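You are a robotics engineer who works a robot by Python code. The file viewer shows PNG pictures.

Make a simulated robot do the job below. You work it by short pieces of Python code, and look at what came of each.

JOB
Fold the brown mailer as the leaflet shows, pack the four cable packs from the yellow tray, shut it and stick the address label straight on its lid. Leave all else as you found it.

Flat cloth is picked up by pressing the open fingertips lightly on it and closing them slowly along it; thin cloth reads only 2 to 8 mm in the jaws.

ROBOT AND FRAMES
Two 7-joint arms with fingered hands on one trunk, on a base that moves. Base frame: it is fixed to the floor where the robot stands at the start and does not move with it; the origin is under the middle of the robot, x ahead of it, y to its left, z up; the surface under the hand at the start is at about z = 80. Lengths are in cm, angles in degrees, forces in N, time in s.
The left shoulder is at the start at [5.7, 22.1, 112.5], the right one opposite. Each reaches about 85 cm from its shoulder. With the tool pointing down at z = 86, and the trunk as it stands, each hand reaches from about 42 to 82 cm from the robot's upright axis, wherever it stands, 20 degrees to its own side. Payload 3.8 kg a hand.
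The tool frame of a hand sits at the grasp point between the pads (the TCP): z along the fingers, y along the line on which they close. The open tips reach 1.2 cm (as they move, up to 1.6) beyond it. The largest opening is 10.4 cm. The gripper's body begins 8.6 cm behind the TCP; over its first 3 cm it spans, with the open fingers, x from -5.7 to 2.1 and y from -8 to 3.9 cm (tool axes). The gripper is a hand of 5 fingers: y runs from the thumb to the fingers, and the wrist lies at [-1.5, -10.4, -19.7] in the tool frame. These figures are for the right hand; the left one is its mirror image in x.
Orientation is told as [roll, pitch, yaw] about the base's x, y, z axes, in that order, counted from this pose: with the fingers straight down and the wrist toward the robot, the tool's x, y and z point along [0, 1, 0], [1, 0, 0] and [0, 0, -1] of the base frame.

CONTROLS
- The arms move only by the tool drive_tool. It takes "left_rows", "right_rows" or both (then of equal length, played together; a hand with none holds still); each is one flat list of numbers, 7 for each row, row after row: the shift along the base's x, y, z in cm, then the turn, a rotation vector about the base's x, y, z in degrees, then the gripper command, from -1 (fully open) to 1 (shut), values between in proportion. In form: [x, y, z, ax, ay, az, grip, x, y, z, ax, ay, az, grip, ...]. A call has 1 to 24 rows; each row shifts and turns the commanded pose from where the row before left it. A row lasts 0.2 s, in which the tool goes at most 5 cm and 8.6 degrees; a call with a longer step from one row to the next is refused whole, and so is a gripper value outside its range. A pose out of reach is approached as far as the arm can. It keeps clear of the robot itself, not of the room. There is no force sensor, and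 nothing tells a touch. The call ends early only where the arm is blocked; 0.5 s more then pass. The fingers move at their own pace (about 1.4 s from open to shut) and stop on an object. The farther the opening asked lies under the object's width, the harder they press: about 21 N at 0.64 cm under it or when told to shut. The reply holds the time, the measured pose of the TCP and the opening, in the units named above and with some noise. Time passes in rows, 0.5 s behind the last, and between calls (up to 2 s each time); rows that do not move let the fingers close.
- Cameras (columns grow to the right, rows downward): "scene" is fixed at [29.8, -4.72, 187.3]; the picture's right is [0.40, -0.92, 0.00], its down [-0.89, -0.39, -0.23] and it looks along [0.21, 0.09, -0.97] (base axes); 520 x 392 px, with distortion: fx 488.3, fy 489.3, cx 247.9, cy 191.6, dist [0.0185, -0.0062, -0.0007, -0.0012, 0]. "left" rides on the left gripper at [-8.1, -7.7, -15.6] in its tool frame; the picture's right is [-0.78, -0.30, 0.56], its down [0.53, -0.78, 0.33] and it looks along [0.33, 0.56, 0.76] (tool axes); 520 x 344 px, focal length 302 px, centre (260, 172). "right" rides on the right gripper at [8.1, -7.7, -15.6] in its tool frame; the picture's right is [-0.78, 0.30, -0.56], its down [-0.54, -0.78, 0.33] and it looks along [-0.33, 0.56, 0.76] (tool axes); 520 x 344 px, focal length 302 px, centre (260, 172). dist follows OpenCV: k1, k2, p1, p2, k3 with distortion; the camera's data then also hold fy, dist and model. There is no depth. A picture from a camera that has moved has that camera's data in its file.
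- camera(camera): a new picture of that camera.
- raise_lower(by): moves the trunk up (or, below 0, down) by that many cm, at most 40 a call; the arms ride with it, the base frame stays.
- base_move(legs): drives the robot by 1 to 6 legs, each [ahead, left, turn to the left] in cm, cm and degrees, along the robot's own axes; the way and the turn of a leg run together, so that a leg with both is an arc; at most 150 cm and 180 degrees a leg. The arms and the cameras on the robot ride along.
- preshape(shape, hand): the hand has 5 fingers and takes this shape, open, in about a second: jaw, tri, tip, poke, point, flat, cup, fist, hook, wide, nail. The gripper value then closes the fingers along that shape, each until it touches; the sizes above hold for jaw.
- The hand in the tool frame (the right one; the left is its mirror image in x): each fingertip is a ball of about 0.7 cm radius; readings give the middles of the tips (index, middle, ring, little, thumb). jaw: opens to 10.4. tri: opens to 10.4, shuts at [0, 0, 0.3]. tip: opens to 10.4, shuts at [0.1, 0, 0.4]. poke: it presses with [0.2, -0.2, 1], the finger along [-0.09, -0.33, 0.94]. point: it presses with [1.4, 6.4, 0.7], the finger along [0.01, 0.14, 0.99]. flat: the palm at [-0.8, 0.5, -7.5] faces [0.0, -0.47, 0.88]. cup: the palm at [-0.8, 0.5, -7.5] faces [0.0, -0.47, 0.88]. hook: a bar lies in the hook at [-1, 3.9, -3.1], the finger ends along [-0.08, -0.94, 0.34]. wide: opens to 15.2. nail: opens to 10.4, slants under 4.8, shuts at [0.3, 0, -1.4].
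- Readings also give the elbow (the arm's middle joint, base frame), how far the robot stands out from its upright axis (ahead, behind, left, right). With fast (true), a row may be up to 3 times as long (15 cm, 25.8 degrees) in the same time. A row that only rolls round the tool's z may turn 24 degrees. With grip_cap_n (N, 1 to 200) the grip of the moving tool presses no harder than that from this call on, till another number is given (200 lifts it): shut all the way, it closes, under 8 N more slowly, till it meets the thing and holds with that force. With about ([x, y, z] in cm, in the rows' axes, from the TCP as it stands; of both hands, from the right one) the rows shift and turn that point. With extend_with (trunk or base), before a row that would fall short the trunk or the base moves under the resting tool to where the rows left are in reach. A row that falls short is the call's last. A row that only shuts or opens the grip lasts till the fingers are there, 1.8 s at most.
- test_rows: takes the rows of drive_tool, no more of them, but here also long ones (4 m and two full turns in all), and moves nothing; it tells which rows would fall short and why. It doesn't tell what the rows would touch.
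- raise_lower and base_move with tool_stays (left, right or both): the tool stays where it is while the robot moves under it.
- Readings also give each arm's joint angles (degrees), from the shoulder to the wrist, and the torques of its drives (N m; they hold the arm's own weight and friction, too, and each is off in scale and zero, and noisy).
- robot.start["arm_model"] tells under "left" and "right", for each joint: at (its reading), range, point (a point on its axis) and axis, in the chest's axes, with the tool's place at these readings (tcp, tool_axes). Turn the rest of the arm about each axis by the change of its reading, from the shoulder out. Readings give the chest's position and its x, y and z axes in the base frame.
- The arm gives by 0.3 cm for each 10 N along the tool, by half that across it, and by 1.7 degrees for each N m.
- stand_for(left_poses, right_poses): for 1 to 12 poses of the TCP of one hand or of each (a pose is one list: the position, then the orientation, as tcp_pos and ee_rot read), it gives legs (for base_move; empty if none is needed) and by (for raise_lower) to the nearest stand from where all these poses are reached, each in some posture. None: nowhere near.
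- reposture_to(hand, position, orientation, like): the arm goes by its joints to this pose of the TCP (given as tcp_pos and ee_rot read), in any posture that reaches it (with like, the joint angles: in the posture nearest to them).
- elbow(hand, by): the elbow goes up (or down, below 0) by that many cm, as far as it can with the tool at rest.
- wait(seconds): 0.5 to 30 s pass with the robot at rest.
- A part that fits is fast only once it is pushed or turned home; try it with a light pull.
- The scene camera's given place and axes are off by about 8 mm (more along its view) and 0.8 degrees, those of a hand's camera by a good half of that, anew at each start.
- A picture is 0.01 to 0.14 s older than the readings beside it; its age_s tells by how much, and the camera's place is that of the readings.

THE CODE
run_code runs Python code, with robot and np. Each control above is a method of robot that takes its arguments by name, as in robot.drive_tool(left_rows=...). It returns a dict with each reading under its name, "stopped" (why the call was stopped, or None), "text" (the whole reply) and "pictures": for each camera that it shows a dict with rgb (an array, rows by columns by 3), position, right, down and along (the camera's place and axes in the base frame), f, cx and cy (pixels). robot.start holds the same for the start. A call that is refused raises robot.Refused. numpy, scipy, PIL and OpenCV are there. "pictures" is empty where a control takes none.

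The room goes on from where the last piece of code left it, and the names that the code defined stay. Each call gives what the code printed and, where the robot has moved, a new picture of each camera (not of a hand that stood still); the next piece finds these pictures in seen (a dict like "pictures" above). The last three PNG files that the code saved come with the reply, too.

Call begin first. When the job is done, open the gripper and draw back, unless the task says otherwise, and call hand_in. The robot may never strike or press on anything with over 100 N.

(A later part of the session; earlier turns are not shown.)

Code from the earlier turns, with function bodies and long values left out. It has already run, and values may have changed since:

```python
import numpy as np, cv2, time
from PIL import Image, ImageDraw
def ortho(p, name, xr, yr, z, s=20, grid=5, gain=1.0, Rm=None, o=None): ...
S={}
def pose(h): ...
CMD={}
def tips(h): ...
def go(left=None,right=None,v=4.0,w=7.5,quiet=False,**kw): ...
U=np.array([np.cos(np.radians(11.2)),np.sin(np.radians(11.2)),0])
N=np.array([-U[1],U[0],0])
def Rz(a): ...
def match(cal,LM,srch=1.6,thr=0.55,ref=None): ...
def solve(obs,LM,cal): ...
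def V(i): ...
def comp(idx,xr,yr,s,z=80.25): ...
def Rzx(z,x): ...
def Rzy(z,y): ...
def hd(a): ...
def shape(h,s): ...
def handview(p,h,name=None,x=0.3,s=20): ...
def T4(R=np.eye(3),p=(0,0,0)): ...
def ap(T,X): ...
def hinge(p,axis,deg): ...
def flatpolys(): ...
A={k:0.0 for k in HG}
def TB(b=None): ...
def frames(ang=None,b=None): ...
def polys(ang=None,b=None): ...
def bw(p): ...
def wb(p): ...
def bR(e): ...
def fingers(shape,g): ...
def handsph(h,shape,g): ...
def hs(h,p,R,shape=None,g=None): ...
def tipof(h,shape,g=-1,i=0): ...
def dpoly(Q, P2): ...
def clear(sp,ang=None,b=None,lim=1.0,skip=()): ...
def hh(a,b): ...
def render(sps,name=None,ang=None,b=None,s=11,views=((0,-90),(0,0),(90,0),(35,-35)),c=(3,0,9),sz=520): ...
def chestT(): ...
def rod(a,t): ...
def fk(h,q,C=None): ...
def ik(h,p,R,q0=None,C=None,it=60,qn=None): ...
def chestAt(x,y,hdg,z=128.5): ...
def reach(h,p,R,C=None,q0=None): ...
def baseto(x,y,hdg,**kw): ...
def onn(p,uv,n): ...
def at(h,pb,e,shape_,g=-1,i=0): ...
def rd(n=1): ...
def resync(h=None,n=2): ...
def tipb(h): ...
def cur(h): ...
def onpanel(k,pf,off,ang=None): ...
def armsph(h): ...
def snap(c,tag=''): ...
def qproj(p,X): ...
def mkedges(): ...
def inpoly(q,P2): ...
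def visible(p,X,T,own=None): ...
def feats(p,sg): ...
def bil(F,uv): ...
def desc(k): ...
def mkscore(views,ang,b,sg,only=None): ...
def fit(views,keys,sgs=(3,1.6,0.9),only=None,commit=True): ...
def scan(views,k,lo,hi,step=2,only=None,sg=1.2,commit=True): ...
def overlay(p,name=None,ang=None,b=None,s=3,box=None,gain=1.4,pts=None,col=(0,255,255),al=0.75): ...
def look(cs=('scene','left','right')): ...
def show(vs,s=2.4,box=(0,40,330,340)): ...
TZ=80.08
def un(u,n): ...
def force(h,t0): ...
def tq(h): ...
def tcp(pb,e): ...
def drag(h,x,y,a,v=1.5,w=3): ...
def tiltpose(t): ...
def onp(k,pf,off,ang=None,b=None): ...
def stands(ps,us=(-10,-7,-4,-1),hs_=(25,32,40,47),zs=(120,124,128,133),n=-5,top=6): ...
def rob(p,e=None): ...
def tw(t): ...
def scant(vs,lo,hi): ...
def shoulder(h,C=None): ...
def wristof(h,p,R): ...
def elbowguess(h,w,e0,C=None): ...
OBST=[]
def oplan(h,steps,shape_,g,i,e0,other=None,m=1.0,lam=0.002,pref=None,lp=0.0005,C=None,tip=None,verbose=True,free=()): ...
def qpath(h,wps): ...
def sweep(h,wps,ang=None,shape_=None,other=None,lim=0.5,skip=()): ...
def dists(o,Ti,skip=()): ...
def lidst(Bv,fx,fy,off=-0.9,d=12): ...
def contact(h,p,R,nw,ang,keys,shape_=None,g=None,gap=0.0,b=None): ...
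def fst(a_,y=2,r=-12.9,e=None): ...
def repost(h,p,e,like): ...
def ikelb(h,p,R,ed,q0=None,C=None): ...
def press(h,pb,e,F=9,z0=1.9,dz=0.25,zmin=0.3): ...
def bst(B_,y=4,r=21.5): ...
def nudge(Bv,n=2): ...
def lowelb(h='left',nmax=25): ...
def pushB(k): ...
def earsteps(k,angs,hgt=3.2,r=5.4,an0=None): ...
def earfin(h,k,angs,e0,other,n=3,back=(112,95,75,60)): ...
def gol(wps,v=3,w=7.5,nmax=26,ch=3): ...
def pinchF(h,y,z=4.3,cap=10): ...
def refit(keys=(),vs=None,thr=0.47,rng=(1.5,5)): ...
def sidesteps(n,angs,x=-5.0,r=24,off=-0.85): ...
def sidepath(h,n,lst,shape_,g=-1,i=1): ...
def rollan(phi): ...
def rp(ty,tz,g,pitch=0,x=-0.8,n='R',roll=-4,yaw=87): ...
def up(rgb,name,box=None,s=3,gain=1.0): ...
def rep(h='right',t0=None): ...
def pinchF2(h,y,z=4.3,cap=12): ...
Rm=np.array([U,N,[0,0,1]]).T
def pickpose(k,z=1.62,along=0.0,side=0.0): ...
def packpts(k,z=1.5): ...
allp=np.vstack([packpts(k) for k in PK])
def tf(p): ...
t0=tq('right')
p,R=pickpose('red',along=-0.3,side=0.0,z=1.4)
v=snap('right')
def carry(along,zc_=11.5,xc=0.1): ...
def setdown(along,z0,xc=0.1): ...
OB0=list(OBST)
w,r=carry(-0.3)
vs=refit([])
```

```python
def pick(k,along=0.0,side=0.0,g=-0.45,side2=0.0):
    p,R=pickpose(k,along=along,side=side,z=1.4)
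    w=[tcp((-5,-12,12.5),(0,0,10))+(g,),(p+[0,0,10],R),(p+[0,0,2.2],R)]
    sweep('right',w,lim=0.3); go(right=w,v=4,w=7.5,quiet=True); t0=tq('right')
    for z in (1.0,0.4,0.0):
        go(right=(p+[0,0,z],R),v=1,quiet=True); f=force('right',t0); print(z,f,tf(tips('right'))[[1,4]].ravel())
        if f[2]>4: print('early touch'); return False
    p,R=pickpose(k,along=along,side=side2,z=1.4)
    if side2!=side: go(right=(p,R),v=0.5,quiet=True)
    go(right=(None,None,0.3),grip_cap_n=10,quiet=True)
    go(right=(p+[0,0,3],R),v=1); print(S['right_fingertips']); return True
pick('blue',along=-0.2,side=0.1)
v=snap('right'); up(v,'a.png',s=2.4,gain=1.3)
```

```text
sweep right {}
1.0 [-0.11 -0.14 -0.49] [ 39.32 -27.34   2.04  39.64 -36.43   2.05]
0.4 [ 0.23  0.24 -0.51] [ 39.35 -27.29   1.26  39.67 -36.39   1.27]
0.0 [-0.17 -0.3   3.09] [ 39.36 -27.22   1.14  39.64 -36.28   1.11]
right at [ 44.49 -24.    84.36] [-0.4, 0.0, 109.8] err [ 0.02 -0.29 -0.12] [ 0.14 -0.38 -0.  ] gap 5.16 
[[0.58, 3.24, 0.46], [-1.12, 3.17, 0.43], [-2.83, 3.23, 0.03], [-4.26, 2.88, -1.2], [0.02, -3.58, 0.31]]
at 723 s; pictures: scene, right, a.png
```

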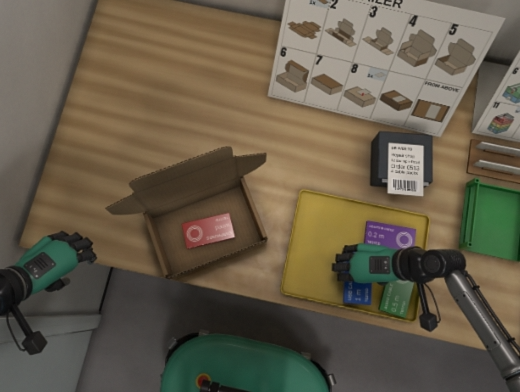

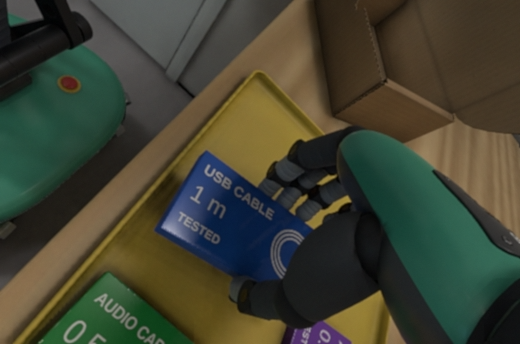

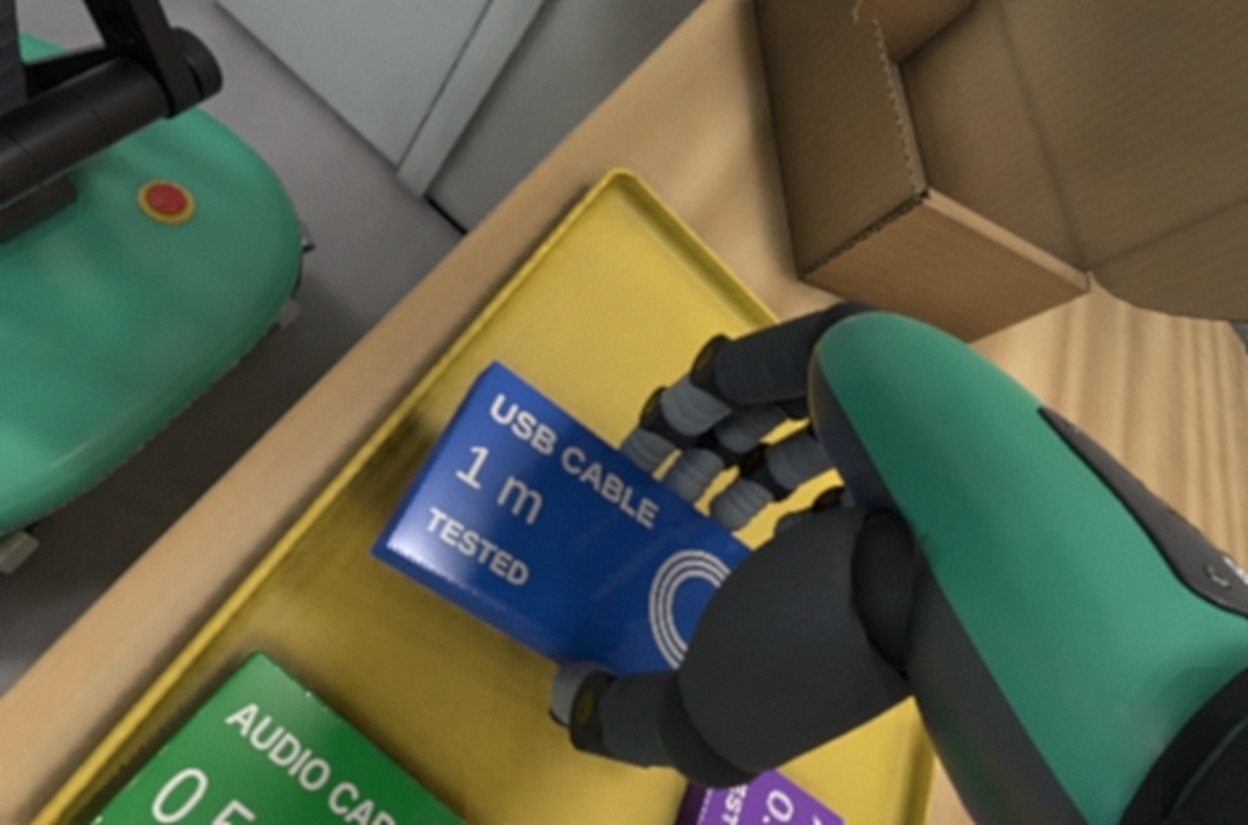

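```python
w,r=carry(-0.3); go(right=w,v=3,w=6); print(S['right_fingertips'])
setdown(-0.3,2.4)
v=snap('right'); up(v,'a.png',s=2,gain=1.6)
p,R=pickpose('green',along=2.0,side=0.55,z=3.2)
w=[tcp((-5,-12,12.5),(0,0,10))+(-0.35,),(p+[0,0,8],R),(p,R)]
sweep('right',w,lim=0.3); go(right=w,v=4,w=7.5); rd(2); print(tf(tips('right')))
v=snap('right'); overlay(v,'b.png',s=2.4,pts=allp)
ortho(v,'c.png',(28,50),(-50,-32),TZ+1.5,s=40,grid=1,Rm=Rm,o=np.zeros(3),gain=1.4)
```

```text
sweep right {}
right at [41.47 10.09 87.06] [-0.2, 0.0, 44.2] err [ 0.07 -0.14 -0.02] [-0.14 -0.14  0.15] gap 5.11 
[[0.58, 3.24, 0.46], [-1.12, 3.17, 0.43], [-2.72, 3.2, -0.01], [-4.26, 2.88, -1.2], [0.02, -3.58, 0.31]]
0.4 [-0.26 -0.22  0.49] [ 0.16 -0.44  2.78]
0.15 [-0.38 -0.73  1.55] [ 0.25 -0.45  2.57]
-0.05 [-0.32  0.42  2.97] [ 0.25 -0.48  2.54]
sweep right {}
right at [ 43.7  -33.12  83.33] [-0.1, 0.0, 95.5] err [ 0.07 -0.01  0.05] [ 0.01 -0.1   0.  ] gap 7.03 
[[ 36.23 -36.92   2.83]
 [ 38.02 -37.18   2.88]
 [ 39.63 -37.16   3.23]
 [ 41.24 -37.11   4.63]
 [ 36.04 -45.39   2.97]]
at 737 s; pictures: scene, right, a.png, b.png, c.png
```

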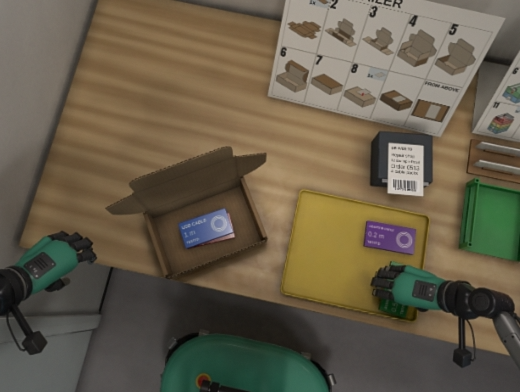

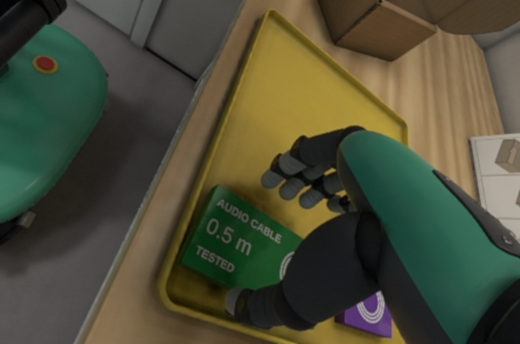

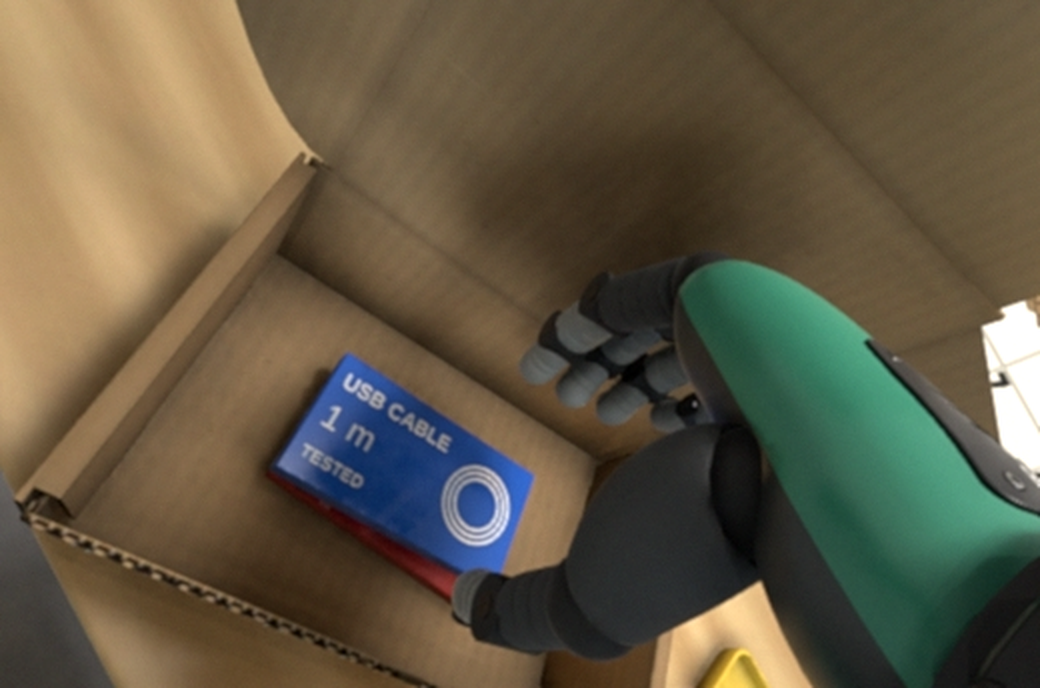

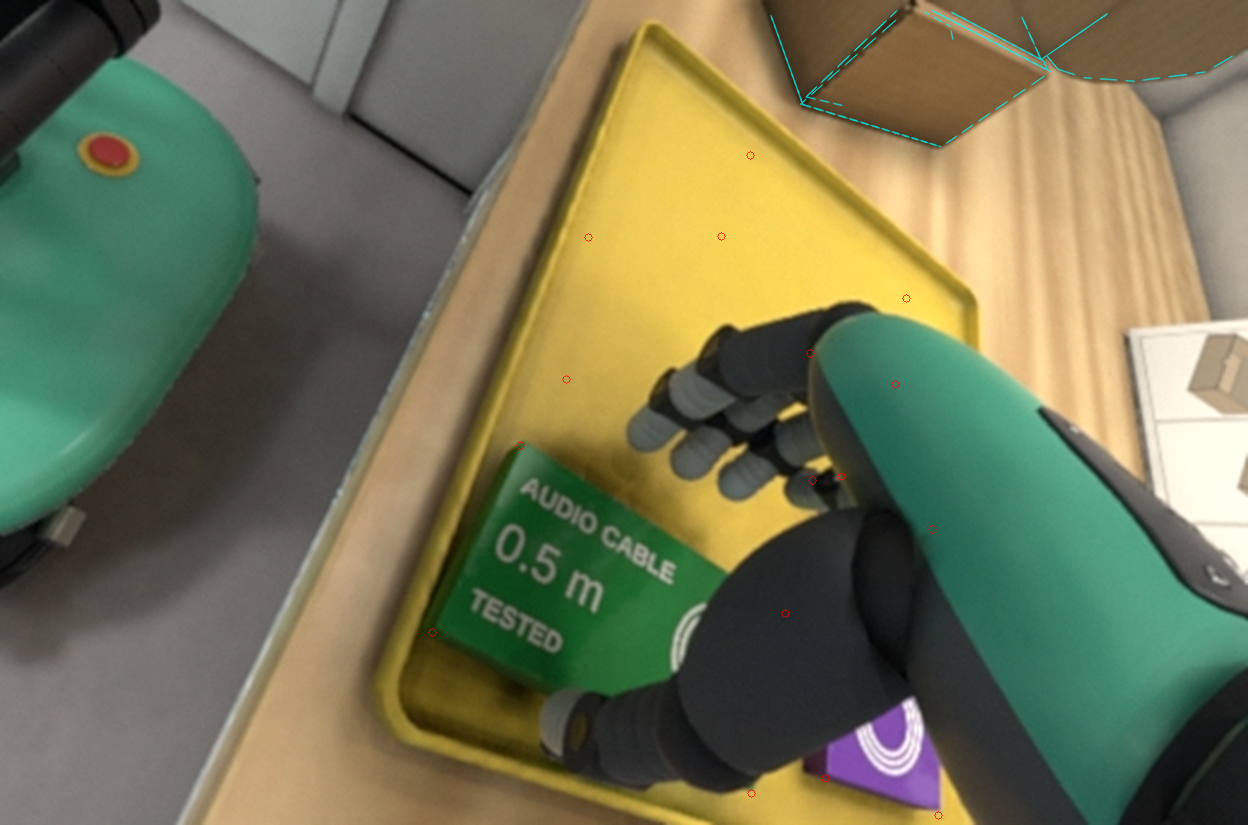

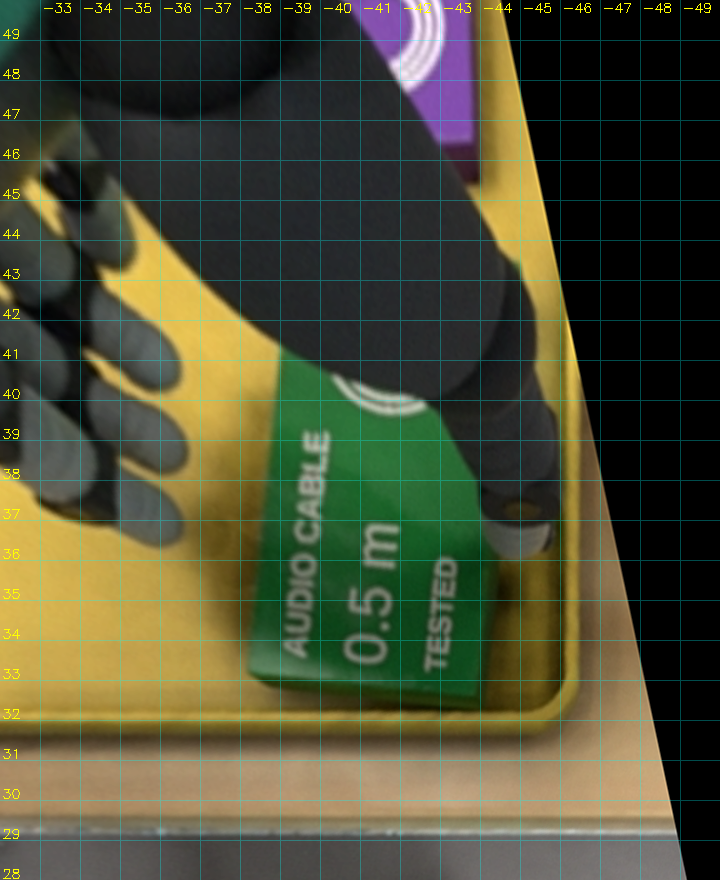

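```python
p,R=pickpose('green',along=2.0,side=0.8,z=1.4); go(right=(p+[0,0,1.6],R),v=1,quiet=True); t0=tq('right'); ok=True
for z in (1.0,0.65,0.3,0.05):
    go(right=(p+[0,0,z],R),v=0.6,quiet=True); f=force('right',t0); print(z,f,tf(tips('right'))[[1,4]].ravel())
    if f[2]>4: print('early touch'); ok=False; break
if ok:
    go(right=(None,None,0.3),grip_cap_n=10,quiet=True); print(S['right_fingertips'])
    go(right=(p+[0,0,3]+U*0.6+N*0.4,R),v=0.8); print(S['right_fingertips'])
v=snap('right'); up(v,'a.png',s=2.4,gain=1.3)
```

```text
1.0 [-0.17  0.02 -0.14] [ 38.   -36.75   2.07  36.04 -44.96   2.14]
0.65 [-0.19 -0.4   0.62] [ 37.99 -36.7    1.72  36.01 -44.9    1.81]
0.3 [ 0.39 -0.1  -0.13] [ 37.99 -36.94   1.5   36.02 -45.15   1.59]
0.05 [0.09 0.15 0.08] [ 37.94 -36.77   1.17  35.97 -44.97   1.25]
[[0.59, 3.31, 0.39], [-1.03, 3.26, 0.35], [-2.84, 3.2, -0.01], [-4.26, 3.03, -1.19], [0.19, -3.49, 0.25]]
right at [ 44.02 -32.38  84.65] [-0.2, 0.1, 95.5] err [-0.09 -0.03  0.17] [-0.08 -0.21  0.  ] gap 5.17 
[[0.58, 3.3, 0.42], [-1.03, 3.26, 0.35], [-2.84, 3.2, -0.01], [-4.26, 3.03, -1.19], [-0.03, -3.53, 0.29]]
at 742 s; pictures: scene, right, a.png
```

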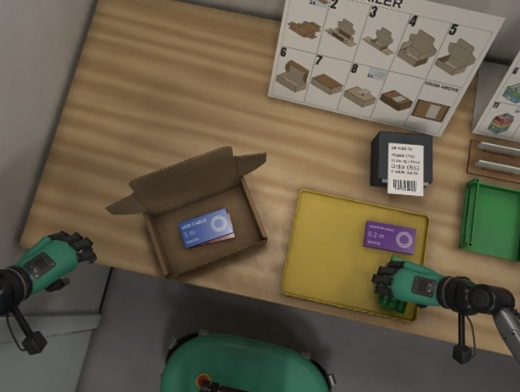

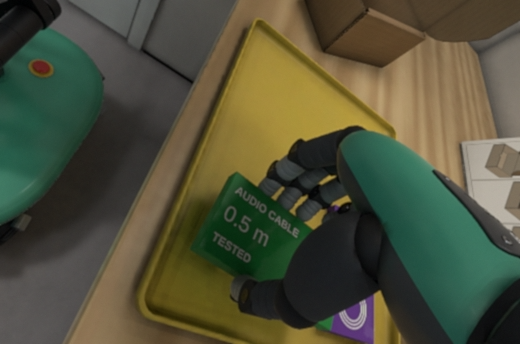

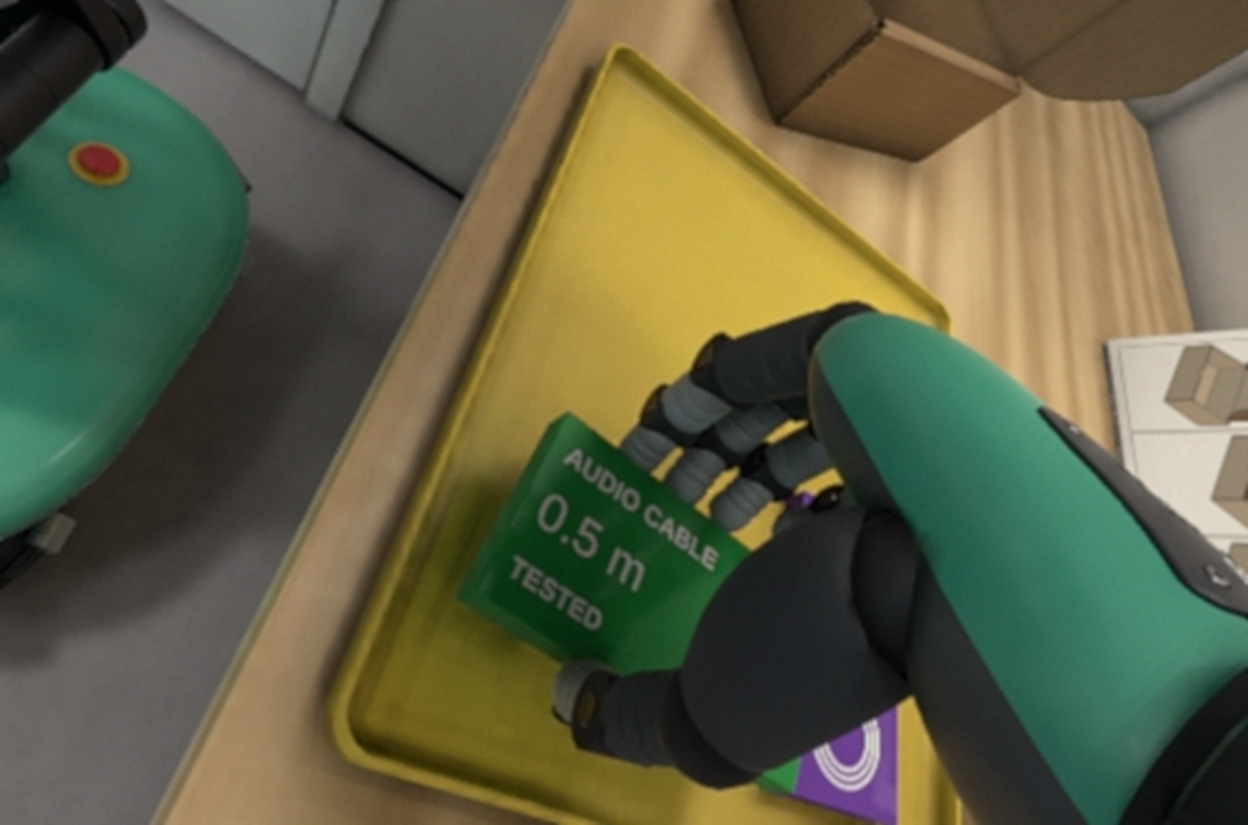

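```python
w,r=carry(1.9); go(right=w,v=3,w=6); print(S['right_fingertips'])
setdown(1.9,3.6)
v=snap('right'); up(v,'a.png',s=2,gain=1.6)
print(OBST)
pick('purple',along=0.2,side=-0.1,g=-0.4)
v=snap('right'); up(v,'b.png',s=2,gain=1.3)
```

```text
sweep right {}
right at [40.11 11.8  87.26] [0.0, 0.1, 44.2] err [ 0.24 -0.01  0.18] [-0.07  0.07  0.15] gap 5.08 
[[0.58, 3.3, 0.42], [-1.03, 3.26, 0.35], [-2.7, 3.23, 0.01], [-4.26, 3.03, -1.19], [-0.03, -3.53, 0.29]]
0.4 [ 0.07  0.74 -0.39] [0.18 1.77 4.21]
0.15 [0.48 0.64 1.1 ] [0.36 1.84 3.92]
-0.05 [1.53 1.12 2.7 ] [0.08 1.9  3.91]
[(array([[  0.94,  -0.34,   0.  ,  68.  ],
       [  0.34,   0.94,   0.  , -21.5 ],
       [  0.  ,   0.  ,   1.  ,  84.  ],
       [  0.  ,   0.  ,   0.  ,   1.  ]]), array([6.5, 6.5, 4.5])), (array([[ 0.89, -0.19,  0.41, 86.28],
       [ 0.18,  0.98,  0.08, -8.4 ],
       [-0.42,  0.  ,  0.91, 94.  ],
       [ 0.  ,  0.  ,  0.  ,  1.  ]]), array([ 0.5, 21. , 15.5]))]
sweep right {'obst': ('middle1', 1.31, 49)}
1.0 [-0.17 -0.33 -0.4 ] [ 53.54 -39.26   2.01  44.89 -38.4    2.07]
0.4 [-0.59 -0.55  0.13] [ 53.64 -39.22   1.53  44.99 -38.36   1.59]
0.0 [-0.26 -0.19  0.11] [ 53.53 -39.24   1.19  44.87 -38.38   1.25]
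right at [ 55.79 -27.94  84.68] [-0.4, -0.3, 13.0] err [ 0.16 -0.01  0.2 ] [-0.32 -0.38 -0.  ] gap 5.16 
[[0.59, 3.28, 0.4], [-1.13, 3.27, 0.42], [-2.68, 3.25, 0.02], [-4.26, 2.85, -1.27], [-0.02, -3.48, 0.31]]
at 759 s; pictures: scene, right, a.png, b.png
```

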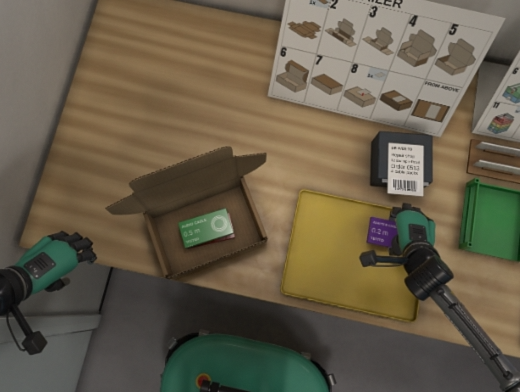

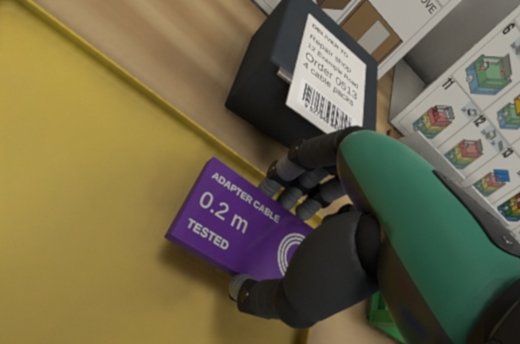

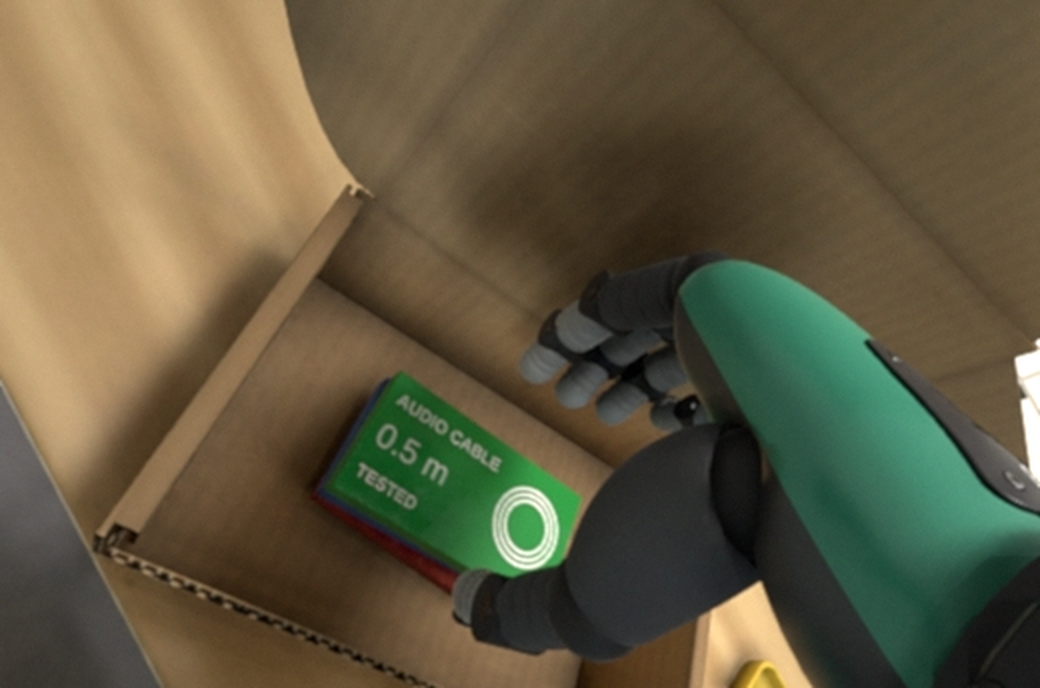

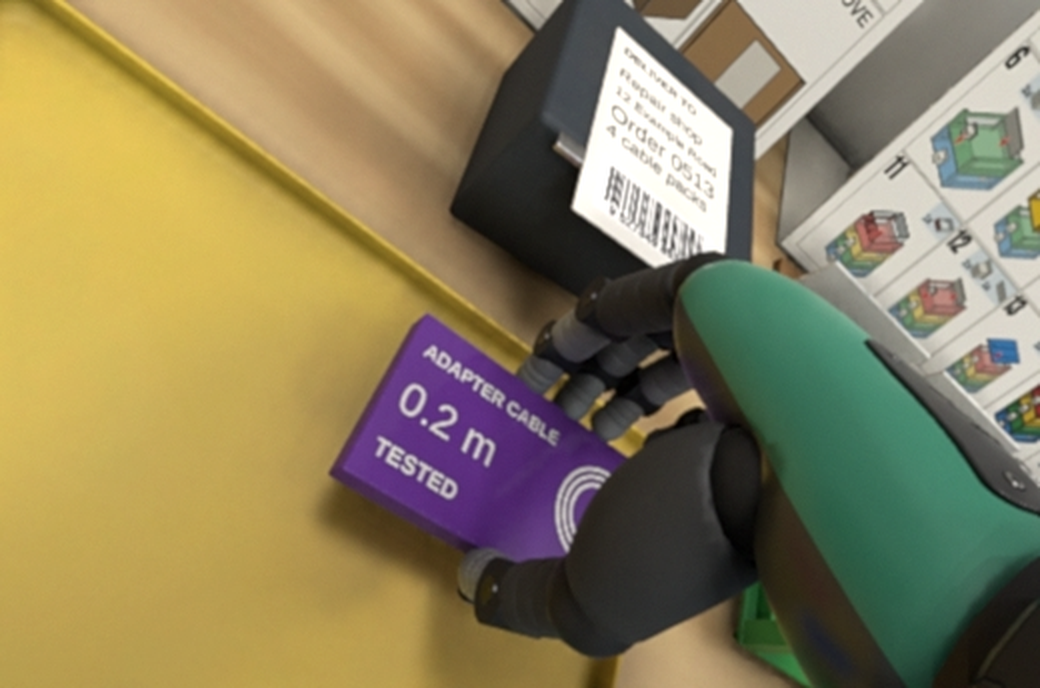

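```python
vlab=[v]
p,R=CMD['right']; go(right=(p-U*4+[0,0,1],R),v=2,quiet=True); vlab.append(snap('right'))
w,r=carry(0.1); go(right=w,v=3,w=6); print(S['right_fingertips'])
setdown(0.1,5.05)
go(right=tcp((-9,-6,13),(0,0,-10)),v=3)
vs=refit([]); show(vs)
```

```text
sweep right {}
right at [41.38 10.42 87.29] [-0.1, 0.0, 44.0] err [ 0.26 -0.09  0.21] [-0.07 -0.07 -0.05] gap 5.12 
[[0.59, 3.28, 0.4], [-1.13, 3.27, 0.42], [-2.72, 3.21, 0.0], [-4.26, 2.85, -1.27], [-0.09, -3.51, 0.31]]
0.4 [-0.33 -0.79  0.57] [ 0.21 -0.18  5.63]
0.15 [-0.01 -0.83  1.05] [ 0.3  -0.19  5.5 ]
-0.05 [0.51 0.11 1.1 ] [ 0.28 -0.01  5.22]
-0.25 [ 0.17 -1.67  5.46] [ 0.28 -0.08  5.04]
right at [39.07 -0.46 93.21] [-0.2, -0.3, 34.1] err [ 0.25 -0.26  0.13] [ 0.   -0.36  0.05] gap 6.65 
fit 0.621 {'x': 41.08, 'y': 10.41, 'a': 43.95}
u 42.3 n 2.2 a 43.9 score 0.62
at 772 s; pictures: scene, right, a.png, b.png, c.png
```

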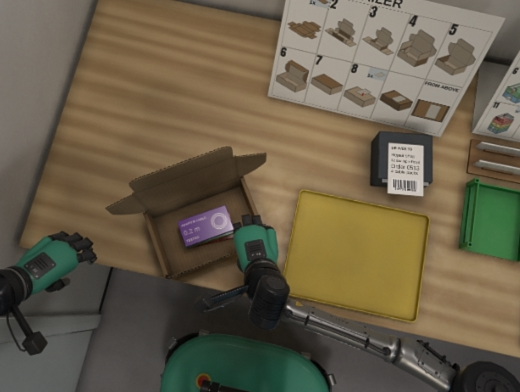

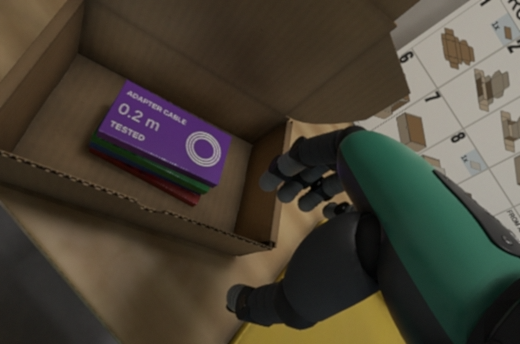

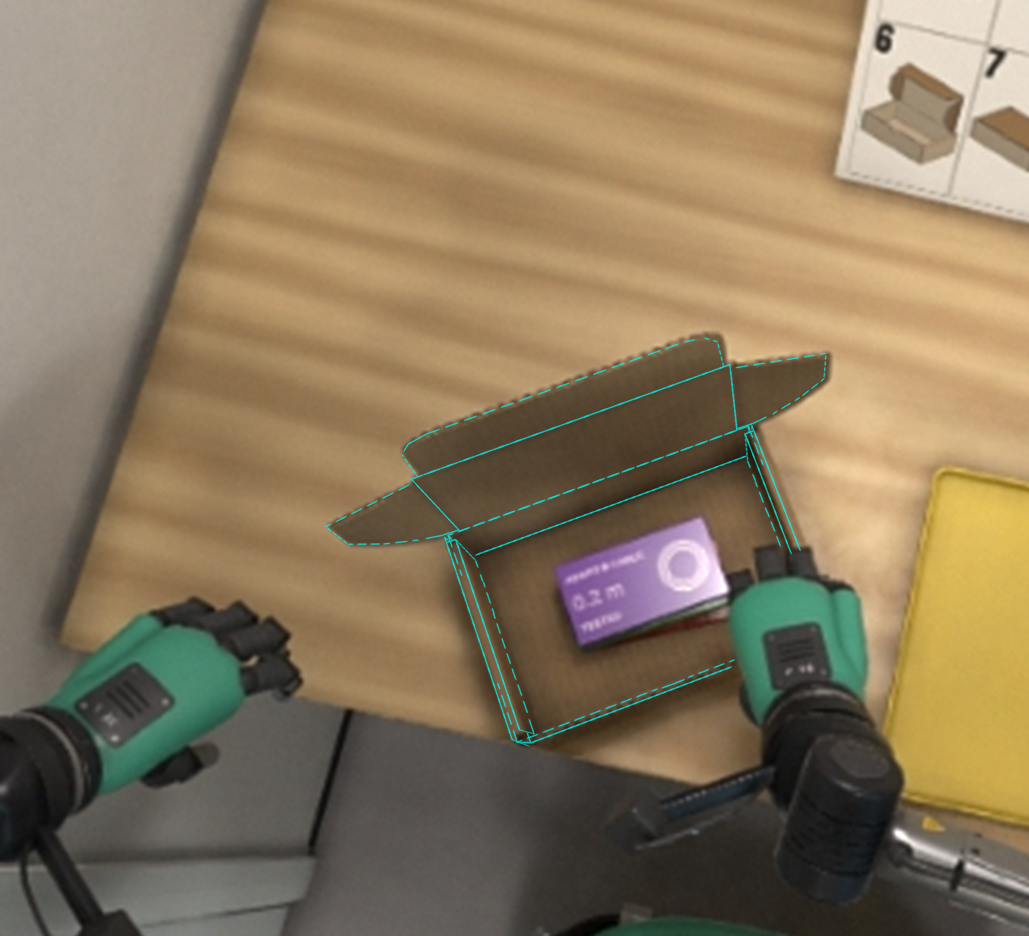

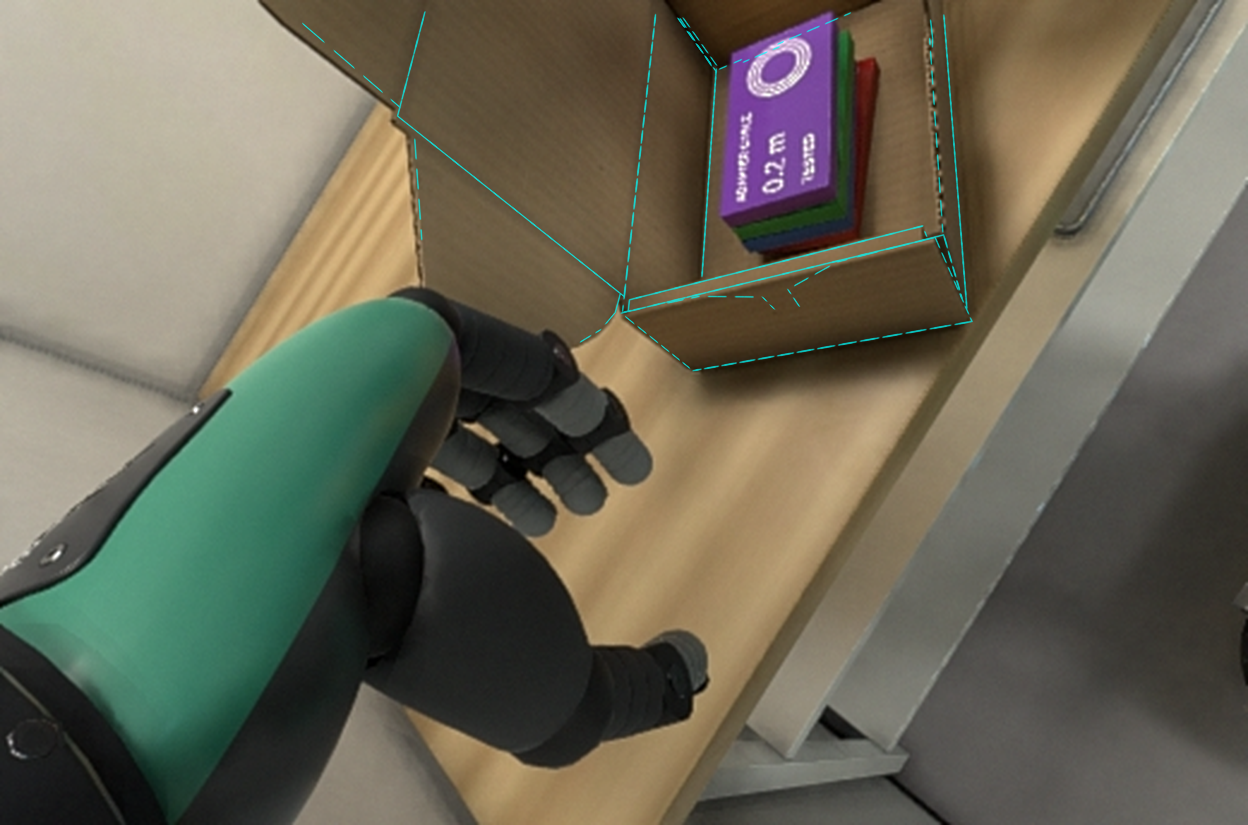

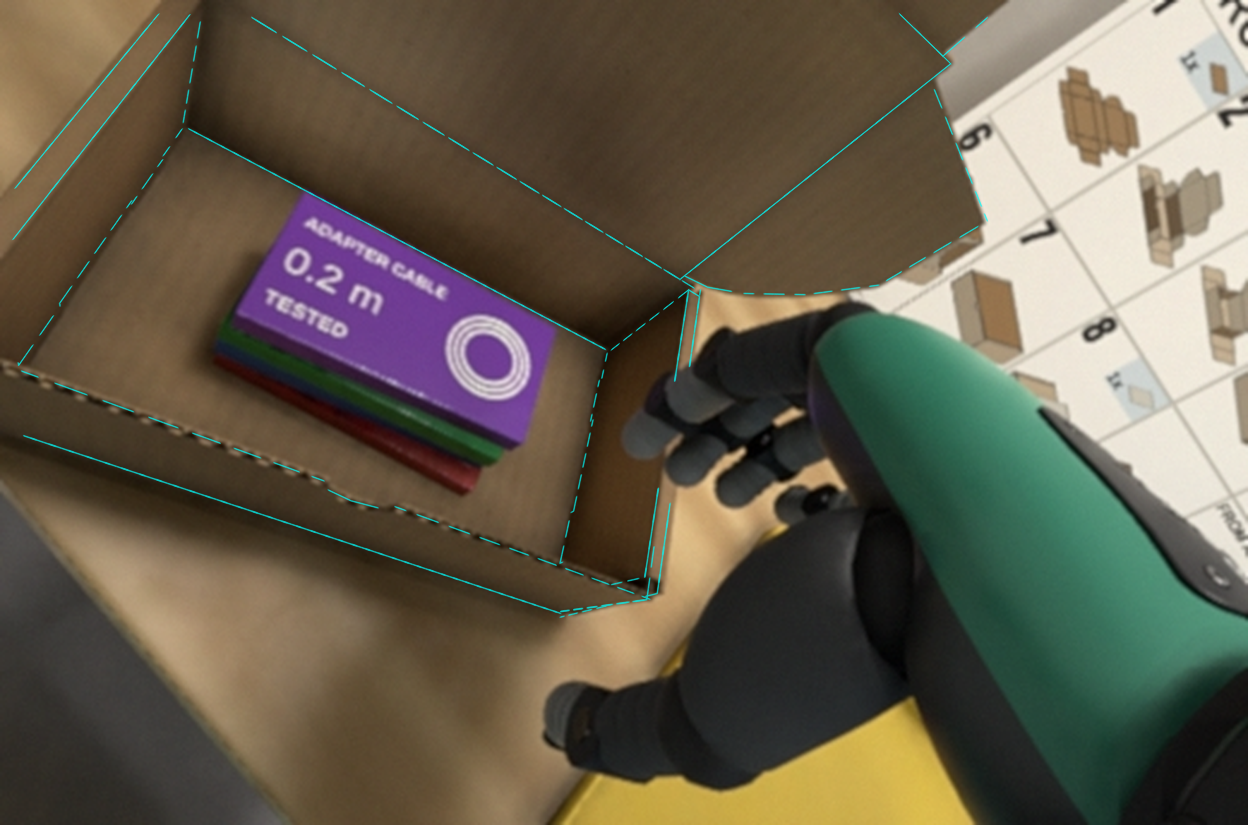

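```python
OBST[:]=OB0
def stackclear(sp):
    o=wb(sp[0][:,:3]); q=np.abs(o-[0.15,0,2.7])-[3.4,5.8,2.45]; d=np.linalg.norm(np.maximum(q,0),axis=1)-sp[0][:,3]; return sp[1][d.argmin()],round(float(d.min()),2)
tgt=pinchF2('right',-3.0,z=5.5)
print(stackclear(hs('right',*tgt,'jaw',0.45)))
w=[(tgt[0]+[0,0,5],tgt[1],0.45),tgt]; sweep('right',w,lim=0.3)
go(right=w,v=2,w=6)
go(right=(None,None,1),grip_cap_n=20); print(S['right_fingertips'])
c=un(43,2.5); drag('right',c[0],c[1],15,v=1.0,w=2.5)
vs=refit([],rng=(2,10)); show(vs)
```

```text
('middle3', 1.01)
sweep right {}
right at [37.8   3.18 85.74] [-0.2, -3.5, 49.9] err [-0.01  0.09  0.03] [-0.12 -0.16  0.14] gap 2.86 
right at [37.69  2.99 85.66] [-0.2, -3.5, 49.8] err [-0.12 -0.1  -0.05] [-0.12 -0.16  0.04] gap 0.0 
[[0.59, 0.64, 0.45], [-1.11, 0.55, 0.4], [-2.83, 0.31, 0.11], [-4.23, 0.5, -1.23], [-0.05, -0.88, 0.31]]
right at [35.37  6.07 85.81] [-0.4, -3.4, 21.2] err [0.08 0.09 0.1 ] [-0.4  -0.07  0.38] gap 0.0 
fit 0.564 {'x': 42.23, 'y': 10.56, 'a': 11.65}
u 43.5 n 2.2 a 11.6 score 0.56
at 778 s; pictures: scene, right, a.png, b.png, c.png
```

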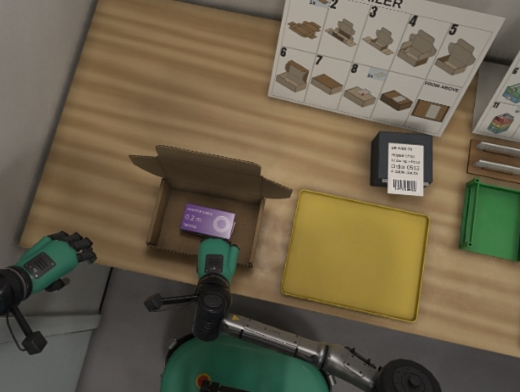

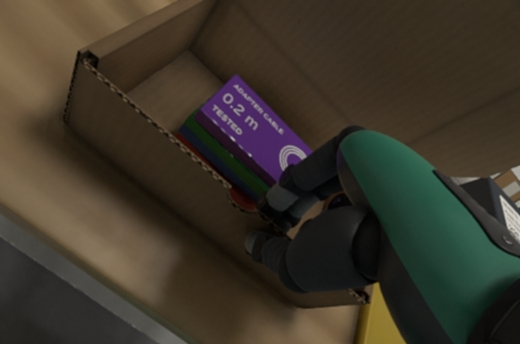

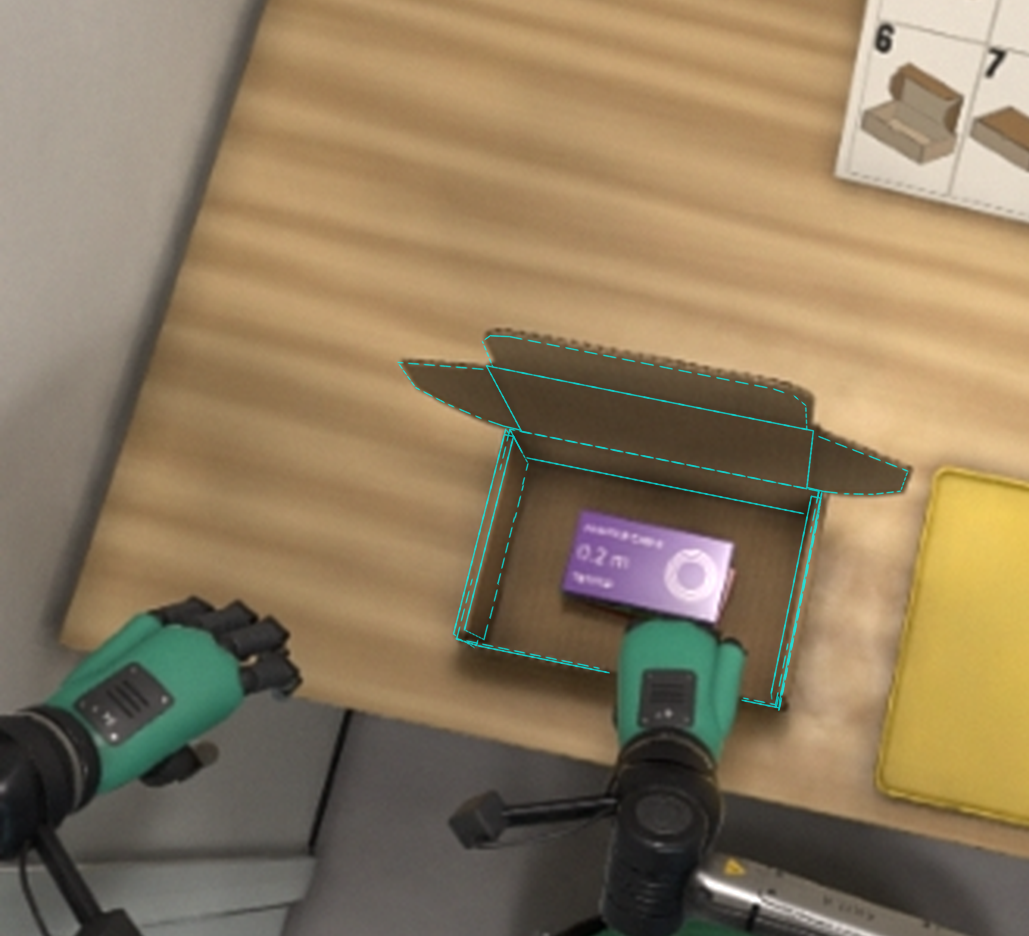

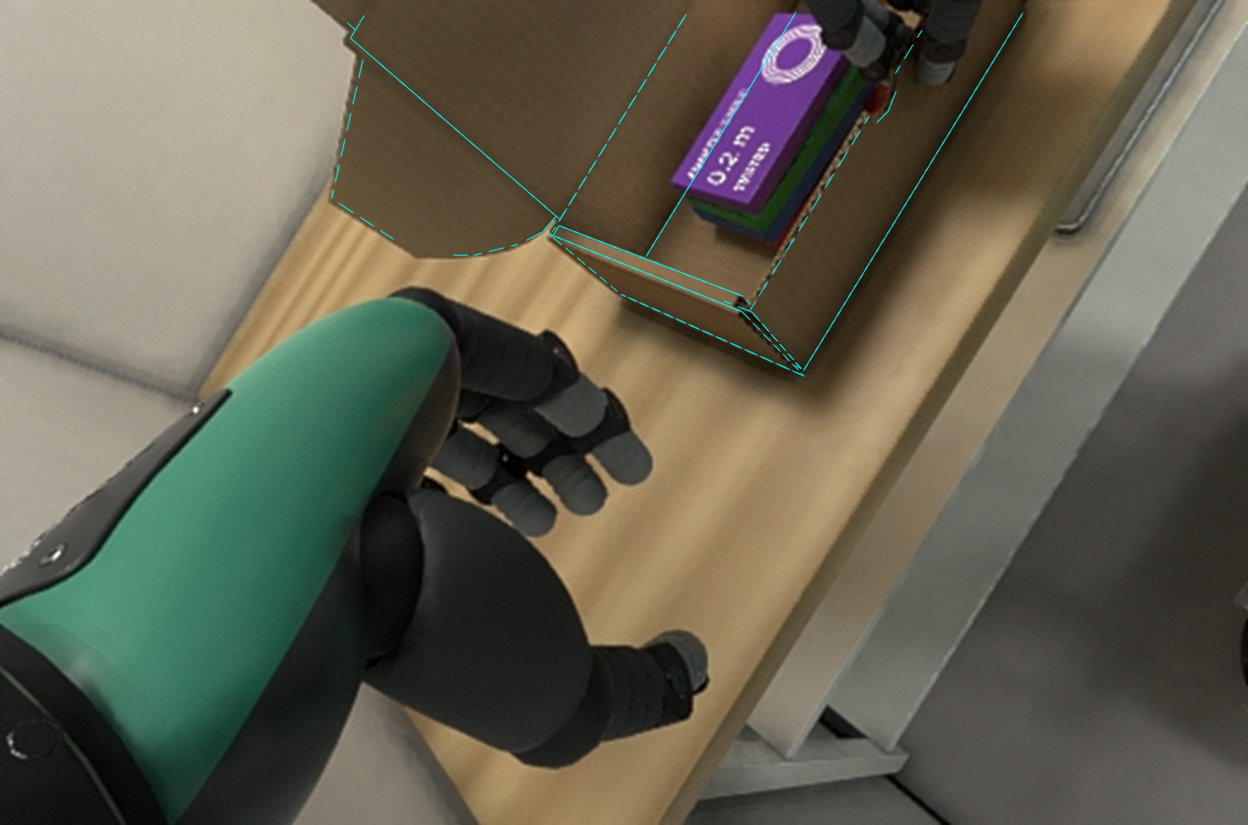

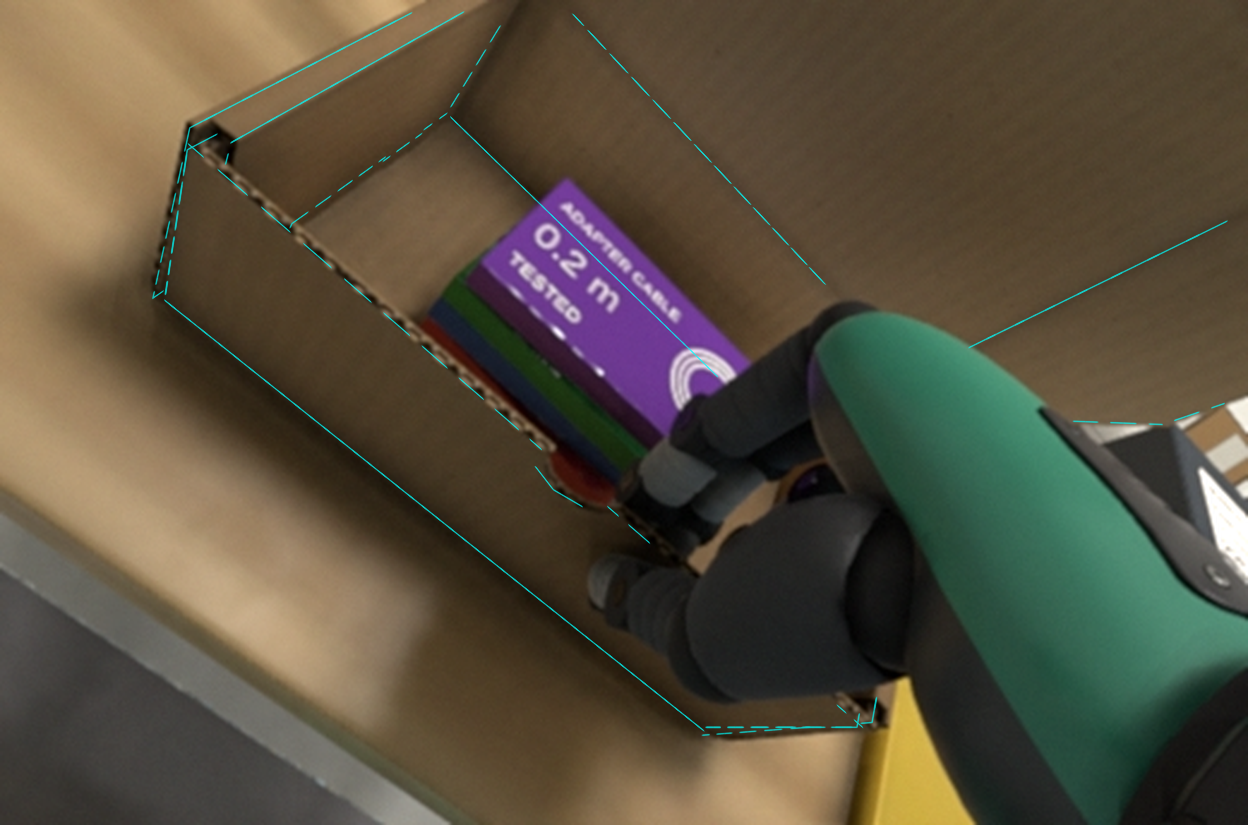

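```python
go(right=(None,None,0.45),quiet=True)
p,R=CMD['right']; w=[(p+[0,0,6],R),tcp((-5,-22,15),(0,0,15))]; sweep('right',w,lim=0.2); go(right=w,v=3,quiet=True)
vs=refit(['B','lid','dL','dR','F','tuck'])
def lidpinch(h,y,d=27.5):
    tilt=A['B']+A['lid']-90
    return tcp(onp('lid',(d,y),0),(0,-tilt,-5.8 if h=='left' else 5.8))
hl=lidpinch('left',-5.0); print(wb(hl[0]),reach('left',*hl))
for g in(0.3,1): print(clear(hs('left',*hl,'jaw',g),lim=1))
spL=hs('left',*hl,'jaw',1)
def dsteps(n,angs,d=24.0,r=14.7,off=-0.87):
    s=1 if n=='L' else -1
    return [(onp('d'+n,(d,s*r),off,{'d'+n:a}),{'d'+n:a}) for a in angs]
stp=dsteps('R',[5,20,35,50,65,80,95,108,120])
wr=oplan('right',stp,'point',-1,0,(0,-10,70),other=spL,m=0.8)
qpath('right',wr)
im=[render([spL,hs('right',*wr[i],'point',-1)],ang=stp[i][1],views=((0,-90),(0,0)),c=(3,-6,18),s=9) for i in(0,4,8)]
Image.fromarray(np.vstack(im)).save('a.png')
```

```text
sweep right {}
fit 0.584 {'x': 42.22, 'y': 10.08, 'a': 12.07, 'B': 88.29, 'lid': 0.1, 'dL': -1.19, 'dR': 6.15, 'F': 87.4, 'tuck': -1.67}
u 43.4 n 1.7 a 12.1 score 0.58
[ 7.69 -5.   20.53] e 0.0 q [ 36.  15. -25.  95.  15. -87.  22.] elb [ 12.  16. 107.] n 13
{'tuck': ('palm', 0.6)}
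{'lid': ('index3', -0.3), 'tuck': ('thumb3', 0.15)}
0 [  8.1 -14.8  17. ] [12. -7. 73.] c 0.04 worst index2-dR 0.36 d 59 flex 67 other 8.2
1 [  6.8 -14.7  17.1] [12. -7. 73.] c 0.00 worst index2-dR 0.31 d 57 flex 66 other 8.3
2 [  5.7 -14.4  17.1] [12. -7. 73.] c 0.00 worst index3-dR 0.03 d 56 flex 64 other 8.2
3 [  4.6 -13.7  17.1] [12. -7. 73.] c 0.00 worst index3-dR 0.03 d 55 flex 63 other 7.9
4 [  3.8 -12.8  17.1] [12. -7. 73.] c 0.00 worst index3-dR 0.03 d 55 flex 61 other 7.5
5 [  3.2 -11.8  17.2] [12. -7. 73.] c 0.00 worst index3-dR 0.03 d 54 flex 60 other 6.9
6 [  2.9 -10.6  17.2] [12. -7. 73.] c 0.00 worst index3-dR 0.03 d 54 flex 59 other 6.0
7 [ 2.9 -9.5 17.2] [12. -7. 73.] c 0.00 worst index3-dR 0.03 d 54 flex 58 other 5.1
8 [ 3.2 -8.6 17.2] [12. -7. 73.] c 0.00 worst index3-dR 0.03 d 55 flex 58 other 4.2
right qmin [ 60.  21. -79.  50.  36. -65. -56.   0. -55.] qmax [ 68.  43. -70. 114. 109. -45.  54.   0. -45.]
at 781 s; pictures: scene, right, a.png
```

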